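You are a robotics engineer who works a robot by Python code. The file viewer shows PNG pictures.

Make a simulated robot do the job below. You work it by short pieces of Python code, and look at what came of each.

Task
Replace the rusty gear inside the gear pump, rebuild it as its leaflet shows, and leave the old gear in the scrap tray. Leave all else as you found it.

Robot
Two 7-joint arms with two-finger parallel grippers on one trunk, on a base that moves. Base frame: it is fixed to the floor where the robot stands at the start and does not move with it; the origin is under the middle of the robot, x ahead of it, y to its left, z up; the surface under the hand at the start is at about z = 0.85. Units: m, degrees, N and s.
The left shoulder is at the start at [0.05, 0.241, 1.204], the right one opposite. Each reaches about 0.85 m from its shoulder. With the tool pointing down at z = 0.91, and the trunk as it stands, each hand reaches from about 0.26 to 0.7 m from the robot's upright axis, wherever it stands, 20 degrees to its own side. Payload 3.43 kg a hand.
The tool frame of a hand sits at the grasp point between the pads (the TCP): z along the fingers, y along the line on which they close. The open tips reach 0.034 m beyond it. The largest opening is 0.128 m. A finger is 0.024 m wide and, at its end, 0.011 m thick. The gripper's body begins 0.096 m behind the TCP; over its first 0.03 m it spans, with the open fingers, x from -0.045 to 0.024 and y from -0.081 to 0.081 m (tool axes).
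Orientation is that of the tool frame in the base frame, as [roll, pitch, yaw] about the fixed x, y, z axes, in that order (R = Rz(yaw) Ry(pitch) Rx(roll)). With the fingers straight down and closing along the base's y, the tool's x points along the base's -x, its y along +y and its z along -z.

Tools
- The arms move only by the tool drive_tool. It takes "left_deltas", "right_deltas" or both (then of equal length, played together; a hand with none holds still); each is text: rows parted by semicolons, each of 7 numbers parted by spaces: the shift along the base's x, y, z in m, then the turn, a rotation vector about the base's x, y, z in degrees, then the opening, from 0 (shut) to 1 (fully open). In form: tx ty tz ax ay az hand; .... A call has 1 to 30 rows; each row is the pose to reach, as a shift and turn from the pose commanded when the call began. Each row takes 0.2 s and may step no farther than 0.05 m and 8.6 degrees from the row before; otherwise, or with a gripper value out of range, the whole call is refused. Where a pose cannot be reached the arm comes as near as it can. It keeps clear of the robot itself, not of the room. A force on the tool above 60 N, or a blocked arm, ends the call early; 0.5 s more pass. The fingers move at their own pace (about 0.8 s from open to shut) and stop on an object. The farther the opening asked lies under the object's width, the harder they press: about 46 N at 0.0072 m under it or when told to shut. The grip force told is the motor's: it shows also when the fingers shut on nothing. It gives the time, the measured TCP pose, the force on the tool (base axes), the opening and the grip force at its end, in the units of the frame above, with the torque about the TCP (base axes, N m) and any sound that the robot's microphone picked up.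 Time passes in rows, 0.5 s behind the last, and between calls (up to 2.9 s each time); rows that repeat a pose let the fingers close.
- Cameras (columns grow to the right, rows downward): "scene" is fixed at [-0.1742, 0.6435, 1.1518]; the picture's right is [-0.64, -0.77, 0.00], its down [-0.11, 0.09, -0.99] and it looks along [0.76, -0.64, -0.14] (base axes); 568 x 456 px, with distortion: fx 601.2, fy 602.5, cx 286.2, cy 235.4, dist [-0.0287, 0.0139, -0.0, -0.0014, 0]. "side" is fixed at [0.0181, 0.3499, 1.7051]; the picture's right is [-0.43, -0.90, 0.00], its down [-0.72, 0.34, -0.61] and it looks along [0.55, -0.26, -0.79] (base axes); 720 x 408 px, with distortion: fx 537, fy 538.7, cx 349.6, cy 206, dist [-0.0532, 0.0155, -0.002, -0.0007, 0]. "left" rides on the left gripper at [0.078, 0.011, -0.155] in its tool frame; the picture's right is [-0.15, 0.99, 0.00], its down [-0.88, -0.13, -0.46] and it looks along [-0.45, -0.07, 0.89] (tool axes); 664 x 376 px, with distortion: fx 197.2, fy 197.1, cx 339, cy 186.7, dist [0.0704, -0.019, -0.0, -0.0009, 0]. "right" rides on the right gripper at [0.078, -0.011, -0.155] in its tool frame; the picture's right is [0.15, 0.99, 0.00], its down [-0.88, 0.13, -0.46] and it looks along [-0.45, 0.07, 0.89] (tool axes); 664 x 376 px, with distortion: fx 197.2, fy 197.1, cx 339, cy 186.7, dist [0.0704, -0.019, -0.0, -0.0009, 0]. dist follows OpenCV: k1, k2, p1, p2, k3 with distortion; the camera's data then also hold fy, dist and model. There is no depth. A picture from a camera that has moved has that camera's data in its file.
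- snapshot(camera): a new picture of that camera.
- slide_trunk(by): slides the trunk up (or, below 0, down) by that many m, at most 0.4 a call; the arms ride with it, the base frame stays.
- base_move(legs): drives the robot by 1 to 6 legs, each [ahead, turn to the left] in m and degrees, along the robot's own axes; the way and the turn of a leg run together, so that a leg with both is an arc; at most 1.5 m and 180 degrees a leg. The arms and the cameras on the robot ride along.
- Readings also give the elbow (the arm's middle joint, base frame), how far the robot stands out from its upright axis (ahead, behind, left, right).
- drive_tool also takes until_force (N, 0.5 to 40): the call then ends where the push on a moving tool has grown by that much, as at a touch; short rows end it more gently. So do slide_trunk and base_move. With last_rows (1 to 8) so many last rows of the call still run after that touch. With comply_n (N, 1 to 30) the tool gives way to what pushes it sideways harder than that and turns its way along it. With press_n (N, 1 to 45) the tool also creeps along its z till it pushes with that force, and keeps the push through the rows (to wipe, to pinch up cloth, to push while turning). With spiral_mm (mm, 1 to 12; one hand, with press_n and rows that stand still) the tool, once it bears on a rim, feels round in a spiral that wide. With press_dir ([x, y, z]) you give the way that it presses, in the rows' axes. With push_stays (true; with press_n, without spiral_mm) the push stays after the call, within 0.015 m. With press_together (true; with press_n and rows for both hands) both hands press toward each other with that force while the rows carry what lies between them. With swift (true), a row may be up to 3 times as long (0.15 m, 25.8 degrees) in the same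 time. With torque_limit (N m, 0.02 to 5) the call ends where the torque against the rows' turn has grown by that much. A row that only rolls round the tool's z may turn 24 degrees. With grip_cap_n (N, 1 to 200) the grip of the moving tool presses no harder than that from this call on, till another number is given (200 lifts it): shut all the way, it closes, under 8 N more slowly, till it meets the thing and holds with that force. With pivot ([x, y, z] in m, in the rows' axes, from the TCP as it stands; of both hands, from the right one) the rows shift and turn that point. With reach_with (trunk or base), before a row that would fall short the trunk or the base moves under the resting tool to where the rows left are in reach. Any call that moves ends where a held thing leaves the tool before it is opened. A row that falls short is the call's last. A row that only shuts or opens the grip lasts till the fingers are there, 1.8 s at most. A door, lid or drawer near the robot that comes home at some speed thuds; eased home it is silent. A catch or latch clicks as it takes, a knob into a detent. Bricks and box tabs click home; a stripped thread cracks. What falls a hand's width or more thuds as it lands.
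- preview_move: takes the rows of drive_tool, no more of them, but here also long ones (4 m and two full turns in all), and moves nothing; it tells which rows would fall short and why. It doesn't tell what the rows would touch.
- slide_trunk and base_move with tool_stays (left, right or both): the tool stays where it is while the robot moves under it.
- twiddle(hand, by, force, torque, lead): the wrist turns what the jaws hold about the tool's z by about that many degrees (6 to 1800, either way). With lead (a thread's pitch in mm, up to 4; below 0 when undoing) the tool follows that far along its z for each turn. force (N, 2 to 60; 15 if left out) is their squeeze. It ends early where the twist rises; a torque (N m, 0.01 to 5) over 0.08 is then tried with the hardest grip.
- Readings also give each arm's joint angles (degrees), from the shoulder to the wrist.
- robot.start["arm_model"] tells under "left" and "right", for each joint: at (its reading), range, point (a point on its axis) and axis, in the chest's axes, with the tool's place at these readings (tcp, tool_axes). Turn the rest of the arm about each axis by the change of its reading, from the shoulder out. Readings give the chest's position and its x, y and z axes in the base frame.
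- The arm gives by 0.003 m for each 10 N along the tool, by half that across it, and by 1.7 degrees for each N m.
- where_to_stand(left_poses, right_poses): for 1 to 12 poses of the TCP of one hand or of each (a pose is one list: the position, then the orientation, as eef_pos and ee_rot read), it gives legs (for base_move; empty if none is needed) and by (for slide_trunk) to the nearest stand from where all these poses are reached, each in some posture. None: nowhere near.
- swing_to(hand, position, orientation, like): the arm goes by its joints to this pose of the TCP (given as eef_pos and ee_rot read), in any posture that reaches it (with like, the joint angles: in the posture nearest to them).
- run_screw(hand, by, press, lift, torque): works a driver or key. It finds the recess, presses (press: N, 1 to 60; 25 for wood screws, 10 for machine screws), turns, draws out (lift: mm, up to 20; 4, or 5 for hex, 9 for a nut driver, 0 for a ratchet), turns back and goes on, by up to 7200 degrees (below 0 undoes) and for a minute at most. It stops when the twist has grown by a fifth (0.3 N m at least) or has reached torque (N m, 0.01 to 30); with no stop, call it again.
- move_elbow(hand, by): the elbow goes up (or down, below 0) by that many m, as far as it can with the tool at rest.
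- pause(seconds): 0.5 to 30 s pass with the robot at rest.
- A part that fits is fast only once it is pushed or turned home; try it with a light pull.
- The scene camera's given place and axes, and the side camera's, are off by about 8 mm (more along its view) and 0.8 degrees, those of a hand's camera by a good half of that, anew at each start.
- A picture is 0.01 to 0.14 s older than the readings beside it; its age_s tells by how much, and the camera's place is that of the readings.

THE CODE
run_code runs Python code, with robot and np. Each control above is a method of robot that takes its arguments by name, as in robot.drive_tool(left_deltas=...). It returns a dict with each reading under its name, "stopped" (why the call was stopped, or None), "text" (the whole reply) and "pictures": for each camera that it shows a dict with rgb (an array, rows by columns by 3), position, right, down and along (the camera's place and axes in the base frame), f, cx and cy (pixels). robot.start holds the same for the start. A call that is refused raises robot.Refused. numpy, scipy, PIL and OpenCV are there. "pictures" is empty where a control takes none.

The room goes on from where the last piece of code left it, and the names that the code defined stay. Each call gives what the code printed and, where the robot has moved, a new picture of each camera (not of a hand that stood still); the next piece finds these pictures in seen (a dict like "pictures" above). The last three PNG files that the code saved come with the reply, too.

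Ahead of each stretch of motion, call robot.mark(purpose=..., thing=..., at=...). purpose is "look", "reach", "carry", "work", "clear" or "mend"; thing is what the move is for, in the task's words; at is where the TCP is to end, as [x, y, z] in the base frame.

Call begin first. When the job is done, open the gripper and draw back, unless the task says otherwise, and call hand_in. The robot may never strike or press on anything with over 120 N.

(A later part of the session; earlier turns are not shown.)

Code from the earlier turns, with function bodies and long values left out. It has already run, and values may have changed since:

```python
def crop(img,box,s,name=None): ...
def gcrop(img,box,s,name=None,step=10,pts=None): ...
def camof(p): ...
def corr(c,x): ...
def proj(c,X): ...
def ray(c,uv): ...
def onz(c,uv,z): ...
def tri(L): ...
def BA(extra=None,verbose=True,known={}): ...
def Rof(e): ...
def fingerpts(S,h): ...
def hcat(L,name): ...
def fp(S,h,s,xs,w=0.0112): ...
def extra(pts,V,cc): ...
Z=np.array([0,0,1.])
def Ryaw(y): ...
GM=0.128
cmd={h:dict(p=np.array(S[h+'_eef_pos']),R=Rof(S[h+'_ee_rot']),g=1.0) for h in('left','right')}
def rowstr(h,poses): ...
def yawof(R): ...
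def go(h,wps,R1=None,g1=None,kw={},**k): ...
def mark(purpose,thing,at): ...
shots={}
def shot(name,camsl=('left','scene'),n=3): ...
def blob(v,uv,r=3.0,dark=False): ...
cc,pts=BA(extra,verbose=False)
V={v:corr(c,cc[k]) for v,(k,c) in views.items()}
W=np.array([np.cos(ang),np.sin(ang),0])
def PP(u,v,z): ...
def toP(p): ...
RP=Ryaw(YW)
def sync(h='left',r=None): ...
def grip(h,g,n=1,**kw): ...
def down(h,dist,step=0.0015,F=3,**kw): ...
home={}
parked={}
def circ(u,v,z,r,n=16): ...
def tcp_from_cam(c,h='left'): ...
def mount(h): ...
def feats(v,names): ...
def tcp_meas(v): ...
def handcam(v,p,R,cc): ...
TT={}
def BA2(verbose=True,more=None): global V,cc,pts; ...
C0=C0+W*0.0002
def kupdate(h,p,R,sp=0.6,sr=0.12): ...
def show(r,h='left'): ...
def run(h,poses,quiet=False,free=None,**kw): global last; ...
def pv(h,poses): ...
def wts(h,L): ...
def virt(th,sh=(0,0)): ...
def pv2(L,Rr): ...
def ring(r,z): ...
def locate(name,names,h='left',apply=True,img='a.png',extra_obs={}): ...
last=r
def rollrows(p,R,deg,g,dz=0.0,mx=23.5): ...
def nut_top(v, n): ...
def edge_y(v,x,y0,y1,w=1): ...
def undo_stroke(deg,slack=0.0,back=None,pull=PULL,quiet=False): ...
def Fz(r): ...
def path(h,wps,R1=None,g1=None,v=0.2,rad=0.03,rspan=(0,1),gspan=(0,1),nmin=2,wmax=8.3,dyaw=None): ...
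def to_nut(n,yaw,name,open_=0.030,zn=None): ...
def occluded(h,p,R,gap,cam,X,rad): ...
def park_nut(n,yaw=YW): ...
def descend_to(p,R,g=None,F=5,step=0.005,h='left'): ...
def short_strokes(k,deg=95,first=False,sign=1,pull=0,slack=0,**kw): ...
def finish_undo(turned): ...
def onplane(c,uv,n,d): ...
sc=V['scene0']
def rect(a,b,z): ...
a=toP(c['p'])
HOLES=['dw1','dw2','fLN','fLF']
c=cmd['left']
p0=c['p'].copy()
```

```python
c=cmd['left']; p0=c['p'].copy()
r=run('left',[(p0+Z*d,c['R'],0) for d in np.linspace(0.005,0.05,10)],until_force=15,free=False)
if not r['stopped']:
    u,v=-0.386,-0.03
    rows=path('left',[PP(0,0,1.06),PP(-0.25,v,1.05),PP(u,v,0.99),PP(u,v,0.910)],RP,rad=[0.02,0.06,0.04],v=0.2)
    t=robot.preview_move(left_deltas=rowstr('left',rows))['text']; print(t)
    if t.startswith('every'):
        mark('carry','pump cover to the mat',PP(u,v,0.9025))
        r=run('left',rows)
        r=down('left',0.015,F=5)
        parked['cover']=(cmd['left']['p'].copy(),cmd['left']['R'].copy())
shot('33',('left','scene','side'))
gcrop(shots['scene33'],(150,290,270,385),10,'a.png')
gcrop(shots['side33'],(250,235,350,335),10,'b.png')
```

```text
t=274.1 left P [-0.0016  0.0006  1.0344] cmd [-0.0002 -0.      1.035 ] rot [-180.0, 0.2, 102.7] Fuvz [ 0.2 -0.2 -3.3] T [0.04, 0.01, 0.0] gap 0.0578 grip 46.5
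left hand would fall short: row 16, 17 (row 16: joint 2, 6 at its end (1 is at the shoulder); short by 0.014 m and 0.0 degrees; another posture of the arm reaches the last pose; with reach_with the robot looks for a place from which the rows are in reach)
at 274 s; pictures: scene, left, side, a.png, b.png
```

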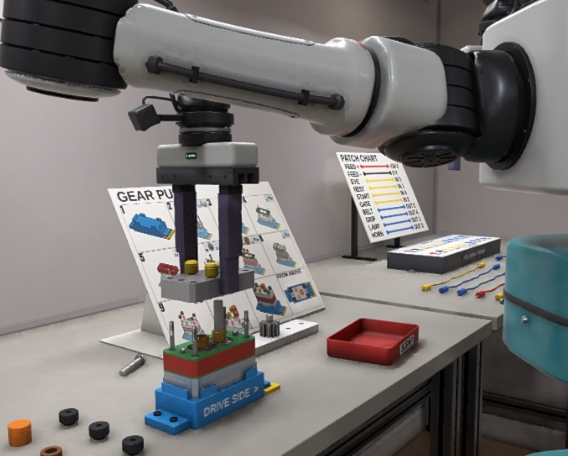

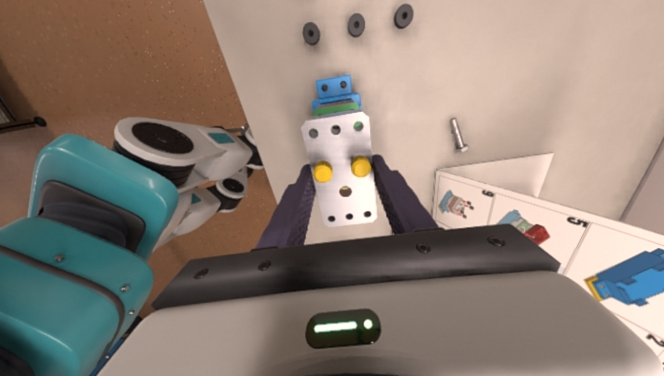

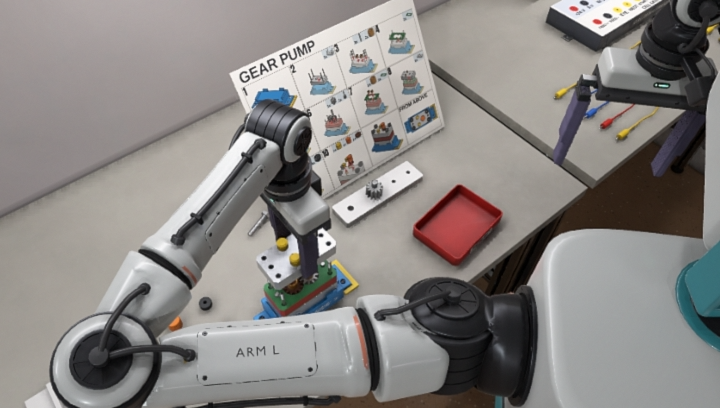

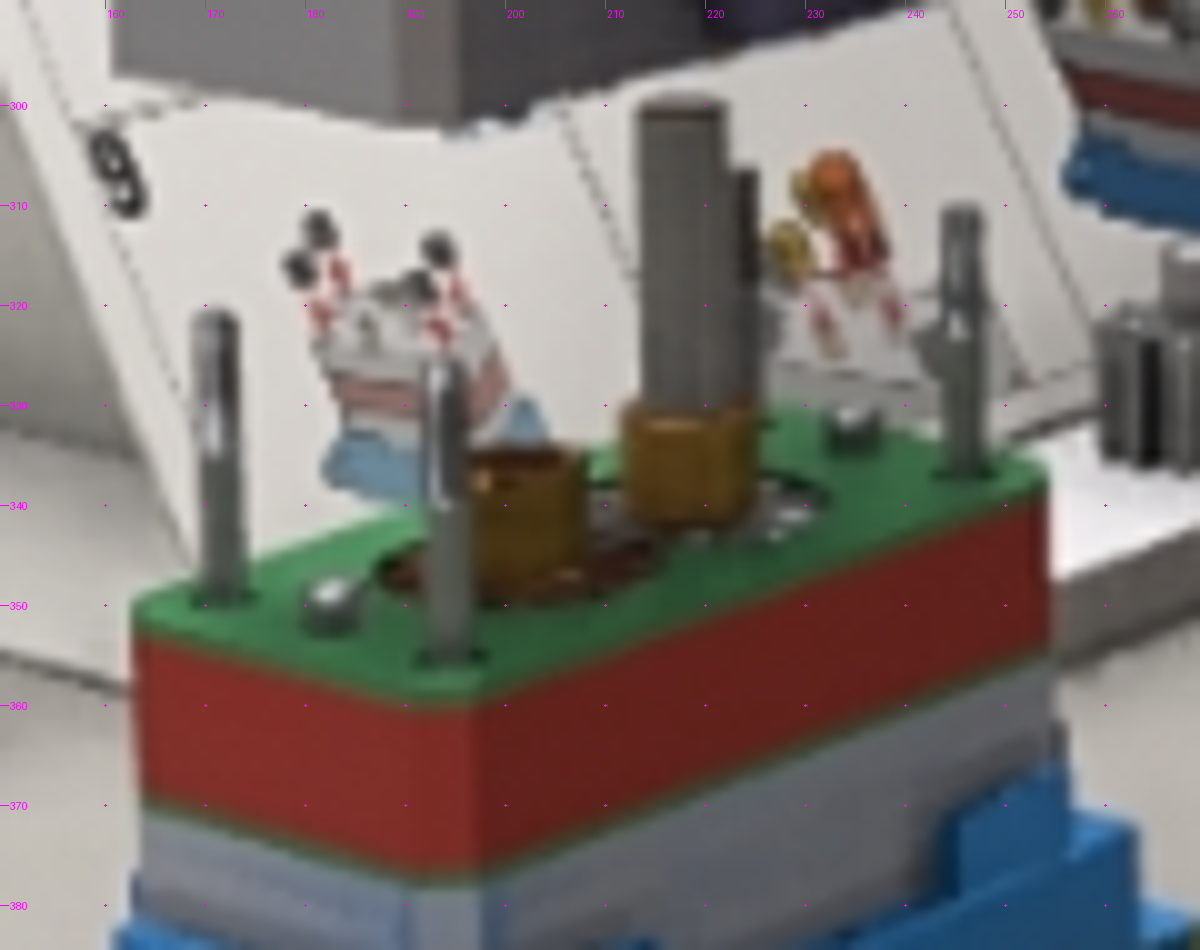

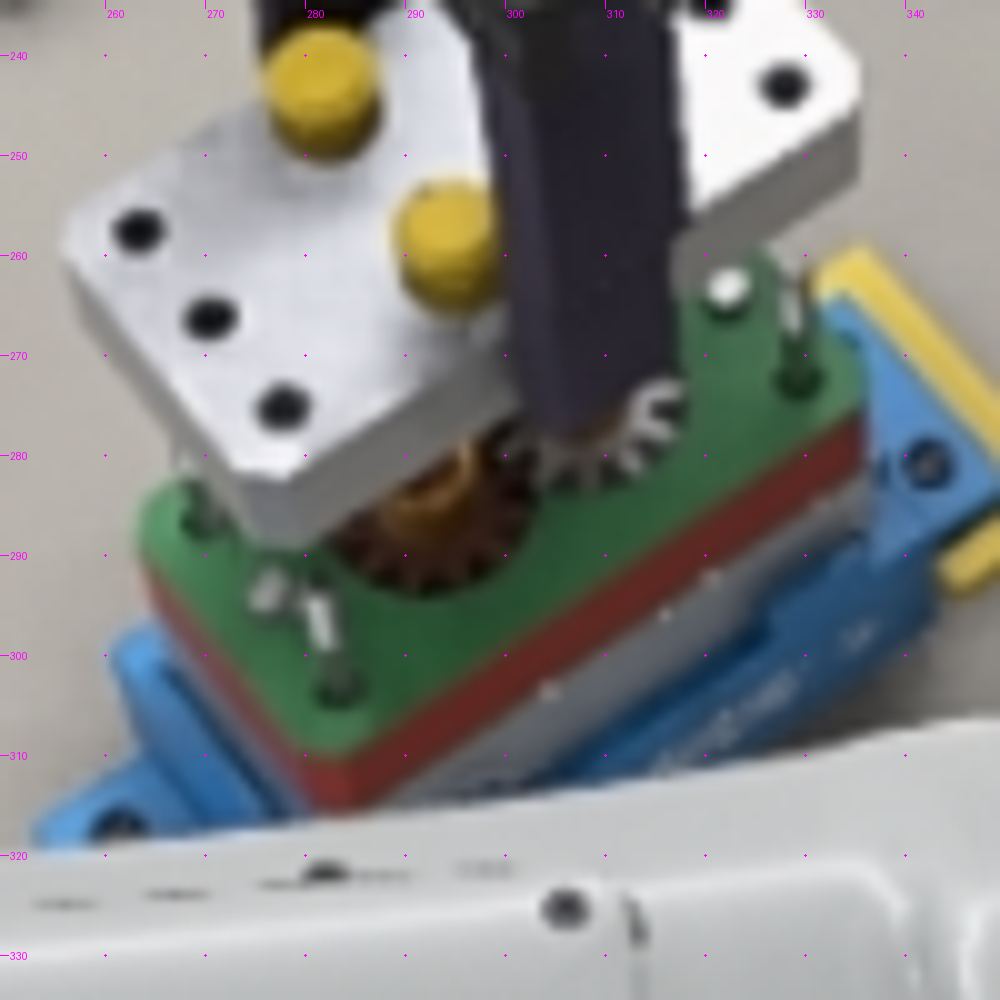

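```python
cands={}
for v in (0.0,0.03,0.06,0.085):
    u=-0.386
    rows=path('left',[PP(0,0,1.055),PP(-0.12,v*0.5,1.045),PP(u,v,0.965),PP(u,v,0.910)],RP,rad=[0.015,0.06,0.04],v=0.2)
    back=[(PP(u,v,0.90),RP,0),(PP(u,v,0.98),RP,0),(PP(-0.12,v*.5,1.045),RP,0)]
    t=robot.preview_move(left_deltas=rowstr('left',rows+back))['text']; print(v,len(rows),t); cands[v]=rows
print(last['left_joint angles'])
```

```text
0.0 16 every row is in reach
0.03 16 every row is in reach
0.06 16 every row is in reach
0.085 16 every row is in reach
[71.8, 113.4, -62.0, 131.3, 102.8, -93.5, -23.3]
at 274 s; pictures: scene, side
```

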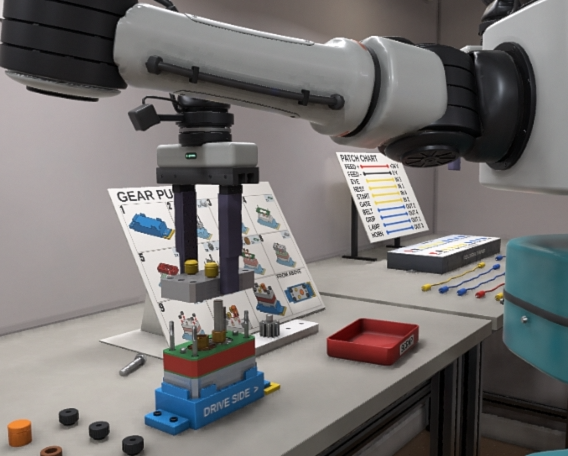

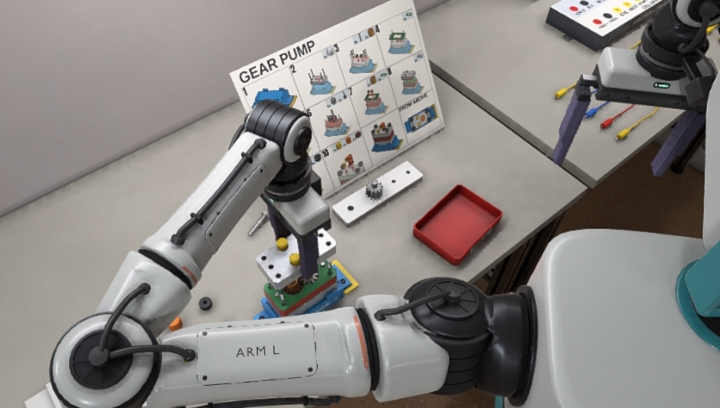

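```python
u,v=-0.386,0.06
mark('carry','pump cover to the mat',PP(u,v,0.9025))
r=run('left',cands[0.06])
r=down('left',0.015,F=5)
parked['cover']=(cmd['left']['p'].copy(),cmd['left']['R'].copy())
print(last['left_joint angles'])
shot('34',('left','scene','side'))
gcrop(shots['scene34'],(150,290,270,385),10,'a.png')
gcrop(shots['side34'],(255,240,345,320),12,'b.png')
gcrop(shots['left34'],(270,80,420,240),6,'c.png')
```

```text
t=277.7 left P [-0.3861  0.0601  0.9098] cmd [-0.386  0.06   0.91 ] rot [179.9, 0.0, 102.8] Fuvz [-0.6  0.  -2.7] T [0.01, -0.01, 0.03] gap 0.0578 grip 46.5
t=279.9 left P [-0.3858  0.0608  0.8999] cmd [-0.386   0.06    0.8999] rot [179.9, 0.0, 102.8] Fuvz [-0.   0.8 -2.3] T [-0.05, 0.05, 0.03] gap 0.0578 grip 46.6
   STOP: stopped in row 9 (left hand): the force on the tool changed by as much as was asked; the commanded pose now lies on the row's line, as far along as the tool got
[87.5, 129.4, -102.8, 70.8, 96.6, -76.5, -102.9]
at 280 s; pictures: scene, left, side, a.png, b.png, c.png
```

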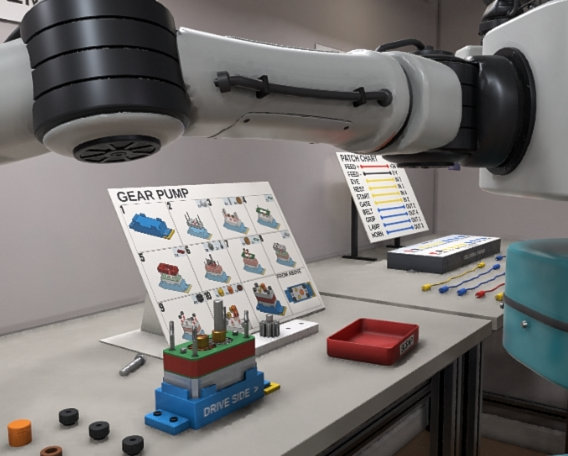

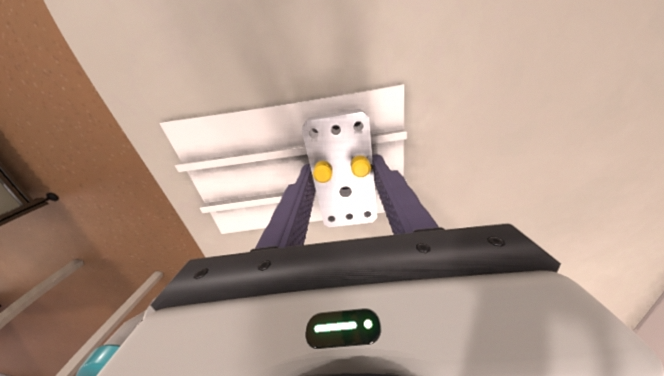

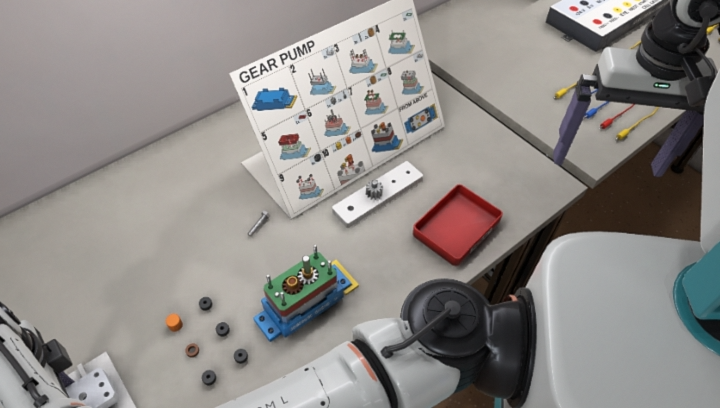

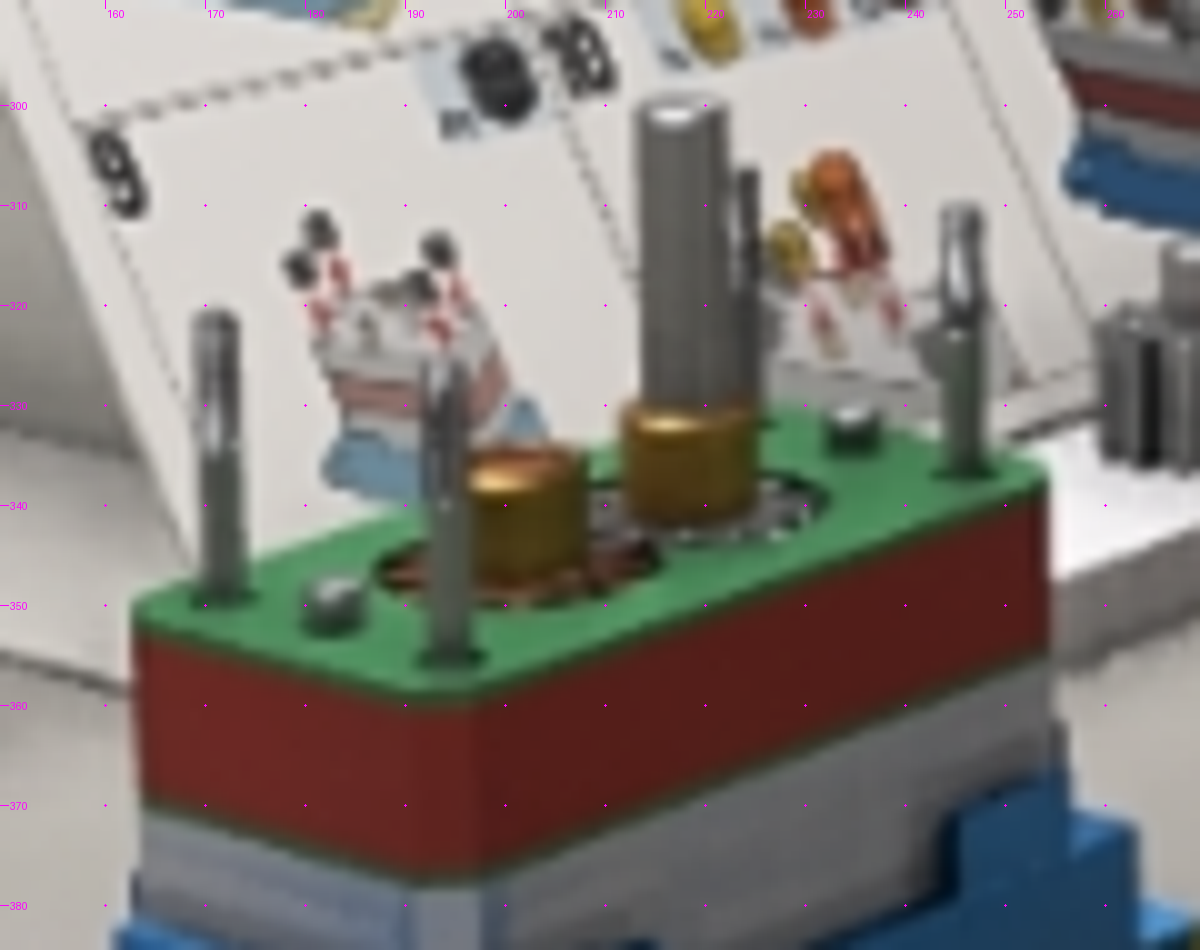

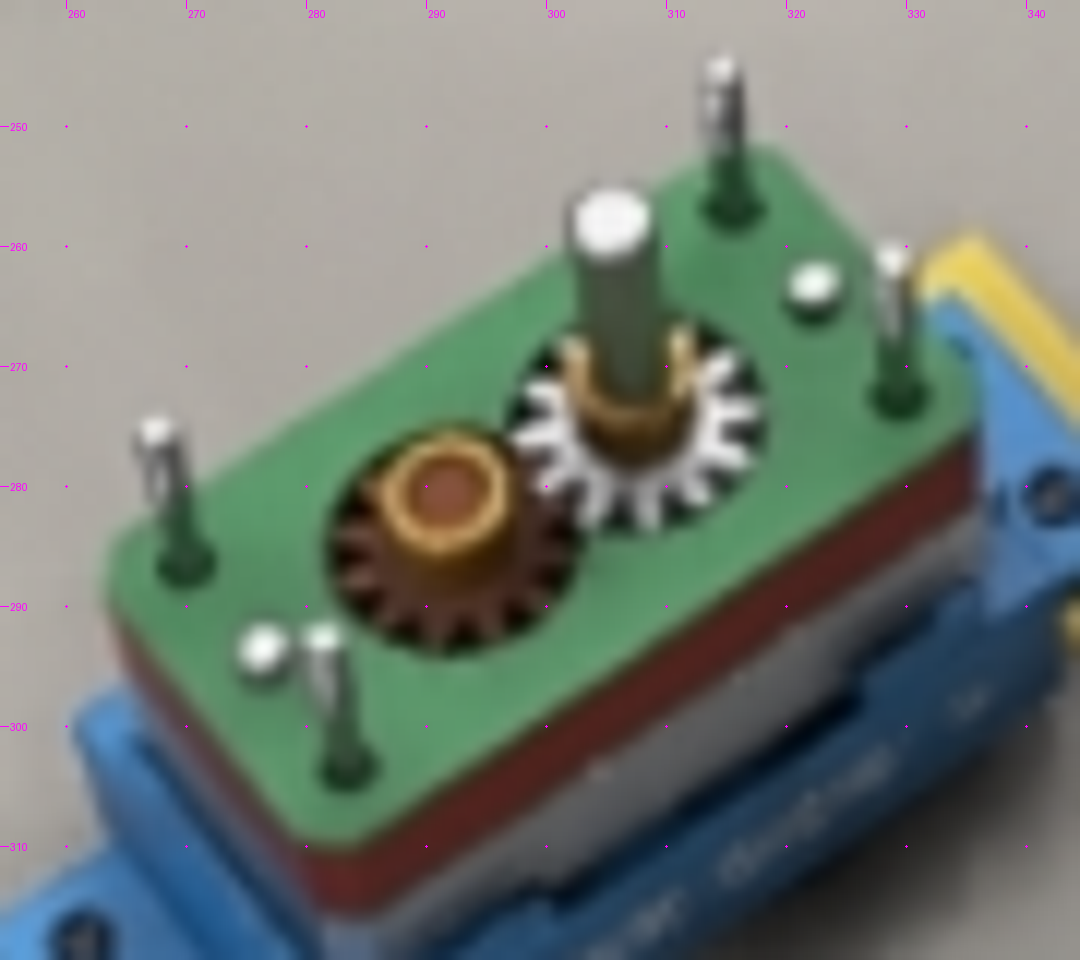

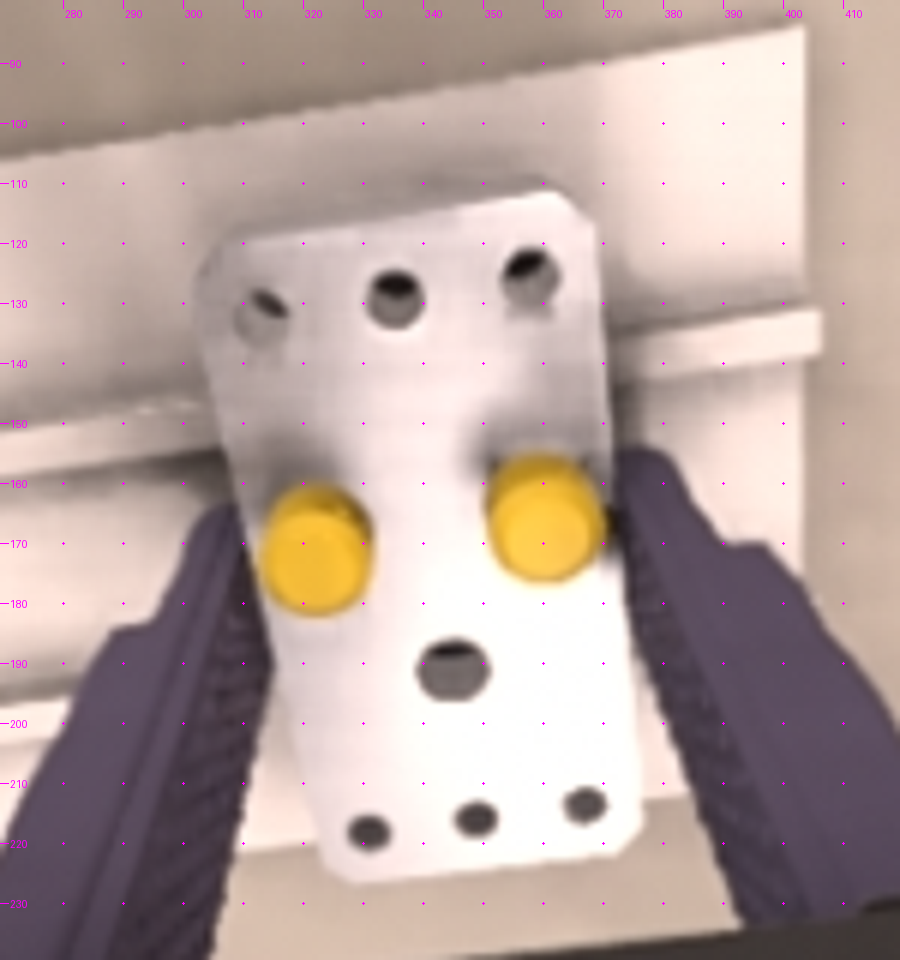

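```python
print('bush top',toP(tri([(V['side0'],(291.6,280.3)),(V['scene0'],(201.3,336.0))])))
for n,a,b in [('d1',(276.3,293.6),(182.7,348.7)),('d2',(322.3,263.0),(234.7,331.0))]: print(n,toP(tri([(V['side0'],a),(V['scene0'],b)])))
c=cmd['left']
mark('clear','pump cover',c['p']+Z*0.06)
grip('left',0.072/GM,quiet=True)
UI=-0.015
mark('reach','bush on the rusty gear',PP(UI,0,0.967))
a=toP(c['p'])
r=go('left',[PP(a[0],a[1],0.975),PP(-0.12,0.025,1.045),PP(UI,0,1.04),PP(UI,0,1.005)],RP,0.028/GM,rad=[0.035,0.06,0.025],gspan=(0.25,0.8))
shot('35',('scene',))
SCR=['fLN','fLF']
F=locate('35',SCR+['sA','sB'])
gcrop(shots['left35'],(295,95,395,205),11,'b.png',step=5,pts=proj(V['left35'],np.r_[circ(UI,0,0.942,0.0088,8),[pts[n] for n in('sA','sB','shaft')]]))
```

```text
bush top [-0.015   0.0001  0.9434]
d1 [-0.0464 -0.0005  0.9354]
d2 [0.0462 0.0002 0.9355]
t=284.1 left P [-0.0142 -0.0018  1.0045] cmd [-0.0147 -0.0008  1.0047] rot [179.6, -0.3, 102.8] Fuvz [ 0.1  0.4 -0.2] T [-0.01, 0.0, 0.02] gap 0.028 grip 0.0
loc [-0.0148 -0.0003  1.0057] tip [-0.015  -0.0002  0.9717] [179.76  -0.35 102.86] vs read [0.5 0.2 0.3] vs cmd [0.4 0.2 1.1] {'fLN': 0.24, 'fLF': 0.28, 'sA': 1.63, 'sB': 0.33}
at 284 s; pictures: scene, left, side, a.png, b.png
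```

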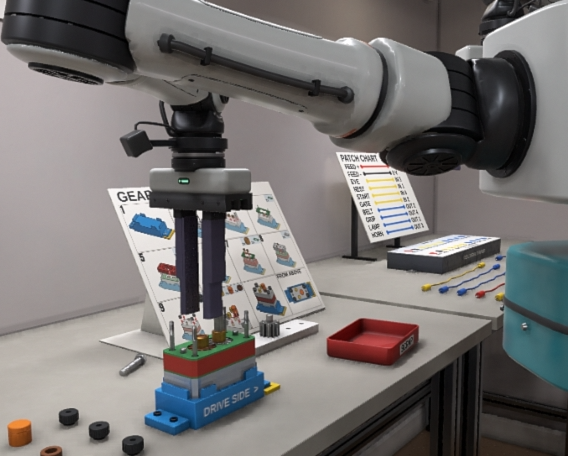

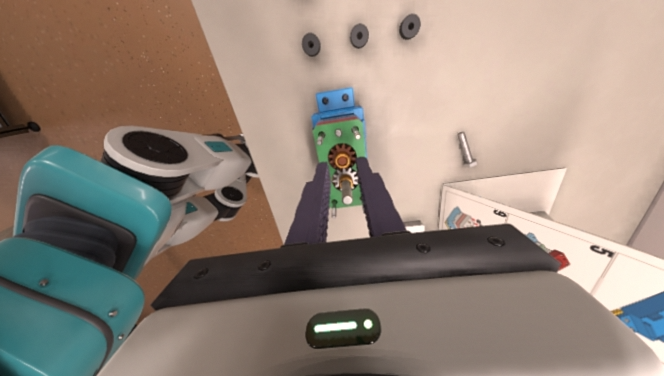

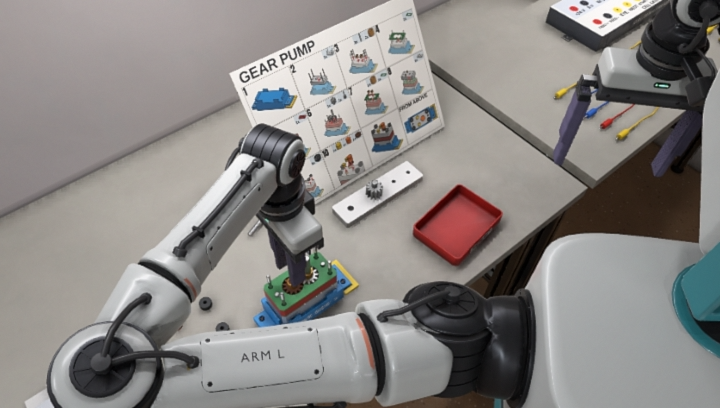

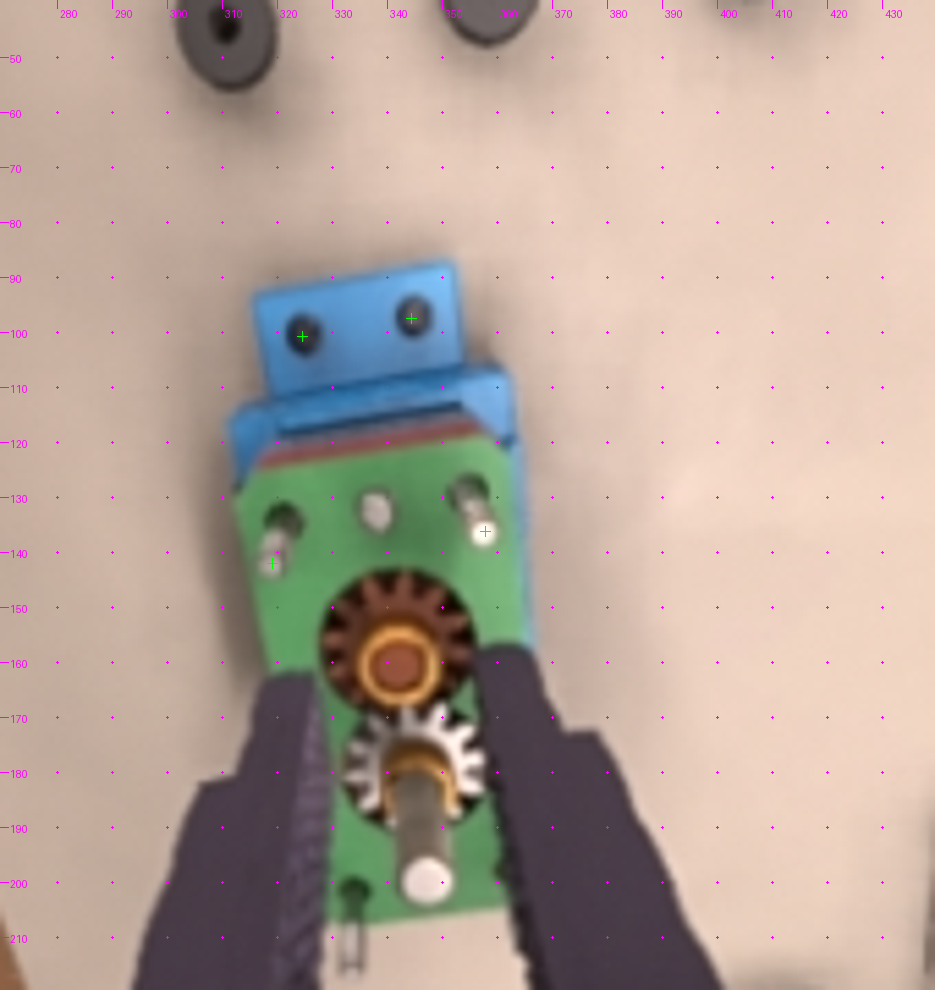

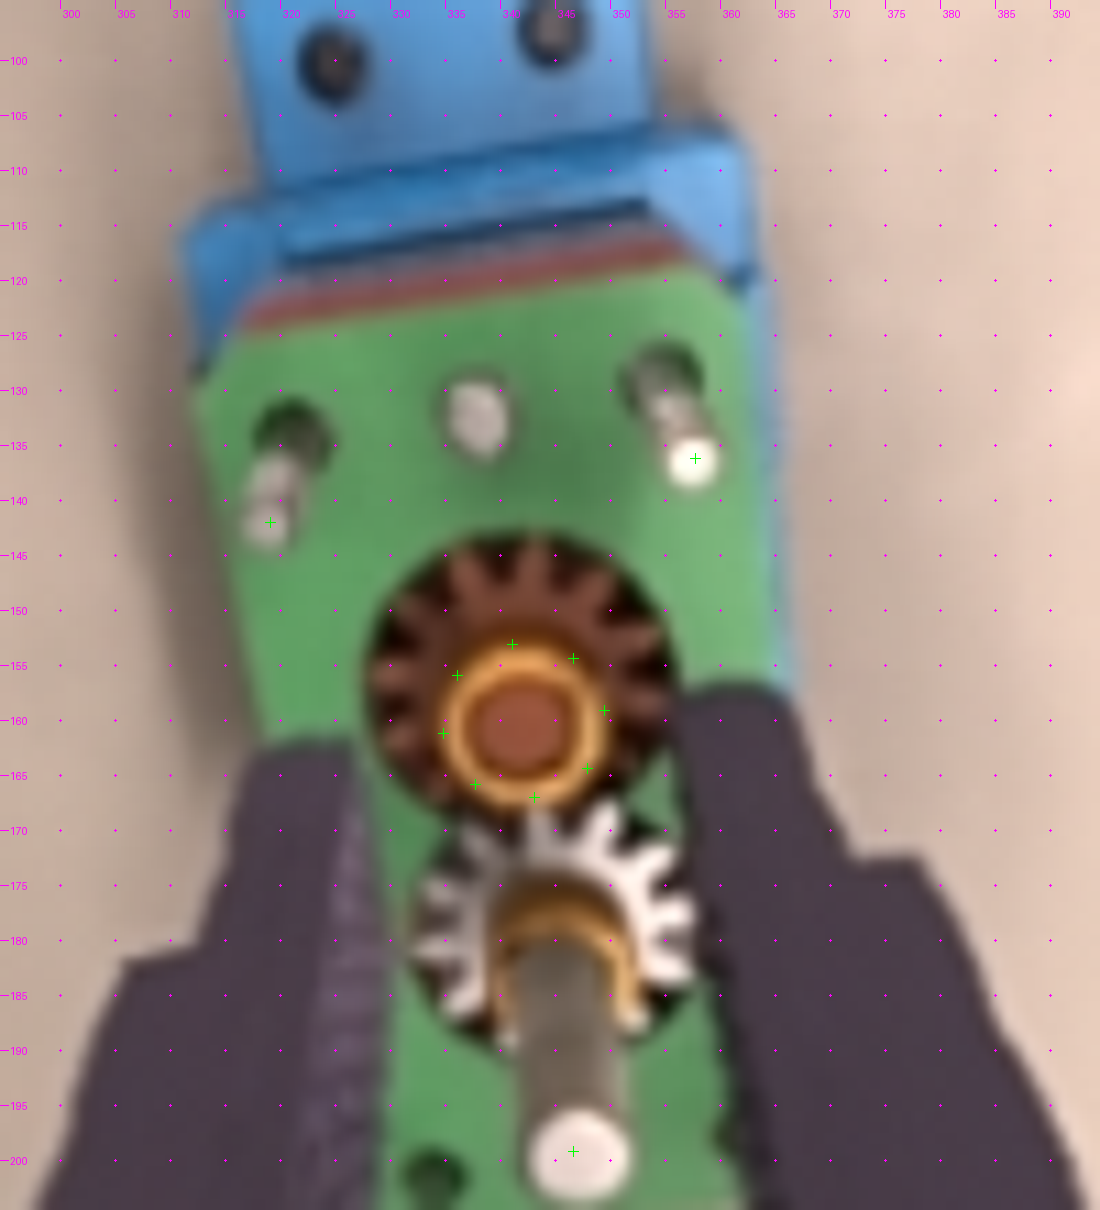

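```python
r=descend_to(PP(UI,0,0.968),RP,step=0.006)
shot('36')
r=grip('left',0.0,grip_cap_n=30)
shot('37')
home['bush']=(cmd['left']['p'].copy(),cmd['left']['R'].copy())
mark('work','pull the bush off the rusty gear',PP(UI,0,0.99))
c=cmd['left']; p0=c['p'].copy()
r=run('left',[(p0+Z*d,c['R'],0) for d in np.linspace(0.003,0.021,6)],until_force=15,free=False)
shot('38')
hcat([gcrop(shots['left'+k],(310,135,380,205),7,step=10) for k in('36','37','38')],'a.png')
gcrop(shots['scene38'],(150,290,270,385),10,'b.png')
```

```text
t=286.0 left P [-0.0151  0.0001  0.9679] cmd [-0.015  0.     0.968] rot [-179.9, 0.0, 102.3] Fuvz [0.7 0.4 0.4] T [0.0, 0.0, 0.0] gap 0.028 grip 0.0
t=286.9 left P [-0.0154  0.0003  0.9678] cmd [-0.015  0.     0.968] rot [179.7, 0.5, 102.2] Fuvz [ 0.1  0.  -0.1] T [-0.01, -0.01, 0.01] gap 0.017 grip 26.7
t=288.5 left P [-0.0158 -0.0011  0.9886] cmd [-0.015  0.     0.989] rot [179.8, 0.5, 102.3] Fuvz [0.2 0.3 0.3] T [-0.01, 0.0, 0.01] gap 0.017 grip 26.3
at 288 s; pictures: scene, left, side, a.png, b.png
```

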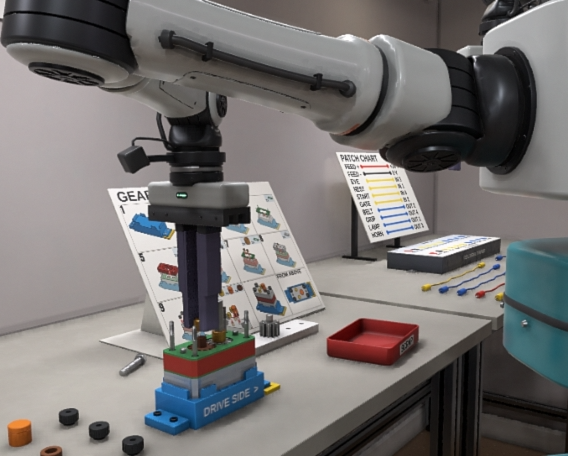

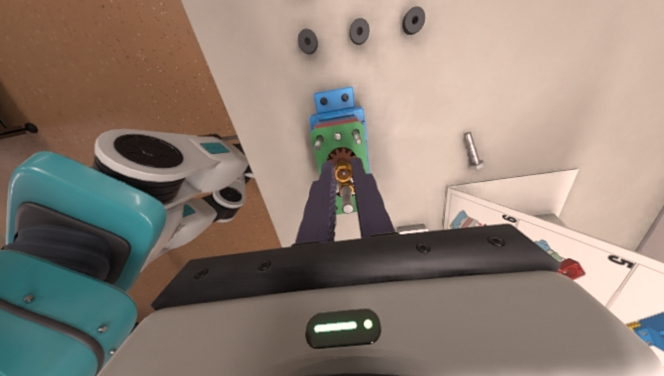

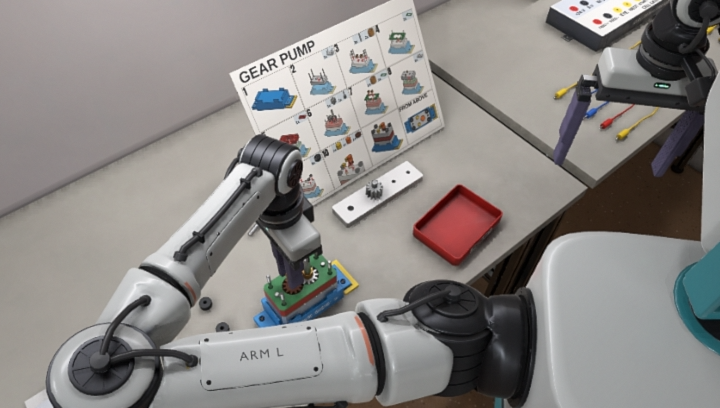

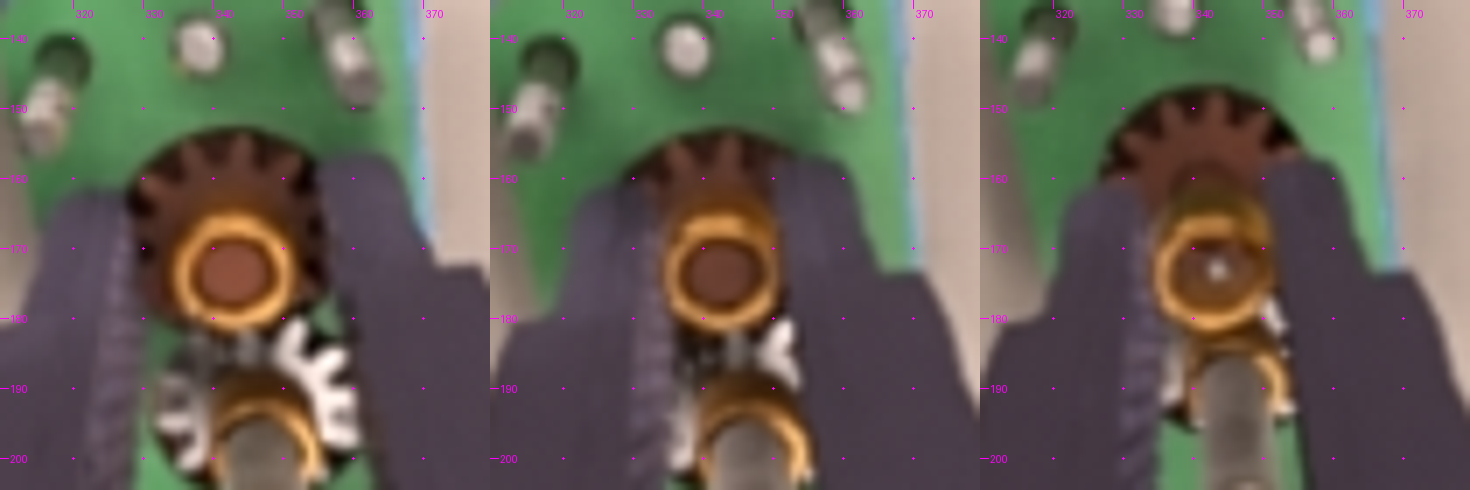

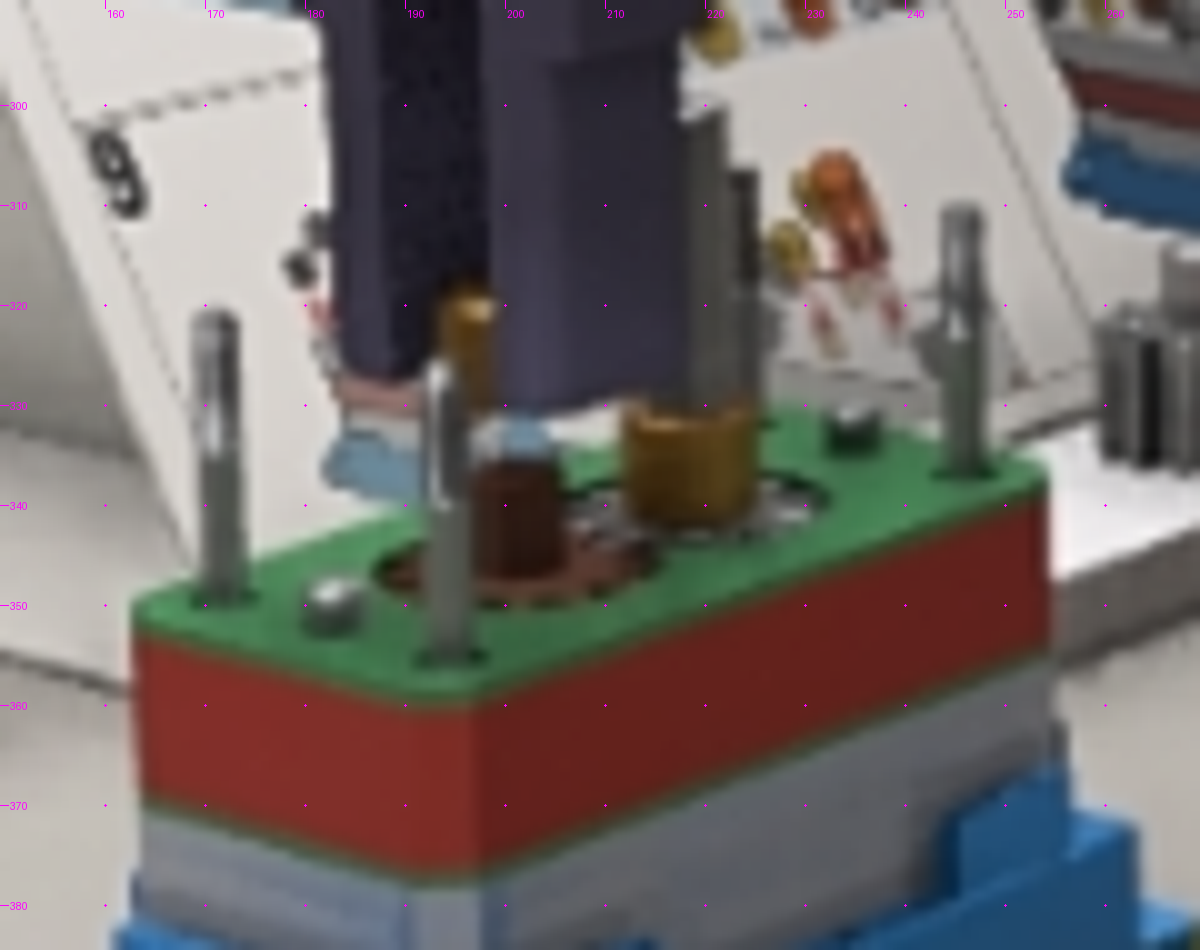

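```python
u,v=-0.08,0.115
mark('carry','bush to the bench',PP(u,v,0.889))
r=go('left',[PP(UI,0,1.03),PP(u,v,1.02),PP(u,v,0.894)],RP,rad=[0.018,0.05])
r=down('left',0.012)
parked['bush']=(cmd['left']['p'].copy(),cmd['left']['R'].copy())
shot('39',('left','scene','side'))
mark('clear','bush on the bench',cmd['left']['p']+Z*0.05)
grip('left',0.026/GM,quiet=True)
mark('reach','rusty gear',PP(UI,0,0.967))
r=go('left',[PP(u,v,1.03),PP(UI,0,1.035),PP(UI,0,1.0)],RP,0.024/GM,rad=[0.05,0.022],gspan=(0.4,0.9))
F=locate('40',SCR+['sB'])
gcrop(shots['left40'],(295,95,395,205),11,'b.png',step=5,pts=proj(V['left40'],np.r_[circ(UI,0,0.942,0.006,8),[pts[n] for n in('sA','sB','shaft')]]))
gcrop(shots['side39'],(255,240,345,320),12,'c.png')
```

```text
t=290.8 left P [-0.0801  0.1153  0.8944] cmd [-0.08    0.1151  0.8941] rot [-180.0, 0.4, 102.4] Fuvz [-0.2 -0.6 -0.2] T [0.0, 0.03, -0.01] gap 0.017 grip 26.8
t=292.8 left P [-0.0811  0.1135  0.8866] cmd [-0.08    0.1151  0.8866] rot [-180.0, 0.4, 102.4] Fuvz [ 1.1 -0.1  0.4] T [0.03, 0.0, -0.01] gap 0.017 grip 26.5
   STOP: stopped in row 7 (left hand): the force on the tool changed by as much as was asked; the commanded pose now lies on the row's line, as far along as the tool got
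t=295.9 left P [-0.0157  0.0002  1.0006] cmd [-0.0153  0.0001  1.0004] rot [-179.7, 0.2, 102.4] Fuvz [ 0.7  0.4 -0.3] T [-0.03, -0.04, -0.01] gap 0.0241 grip 0.1
loc [-0.0151 -0.0001  1.001 ] tip [-0.015  -0.0003  0.967 ] [-179.63    0.17  102.54] vs read [-0.2 -0.5  0.3] vs cmd [-0.1 -0.2  0.6] {'fLN': 0.14, 'fLF': 0.17, 'sB': 0.21}
at 296 s; pictures: scene, left, side, a.png, b.png, c.png
```

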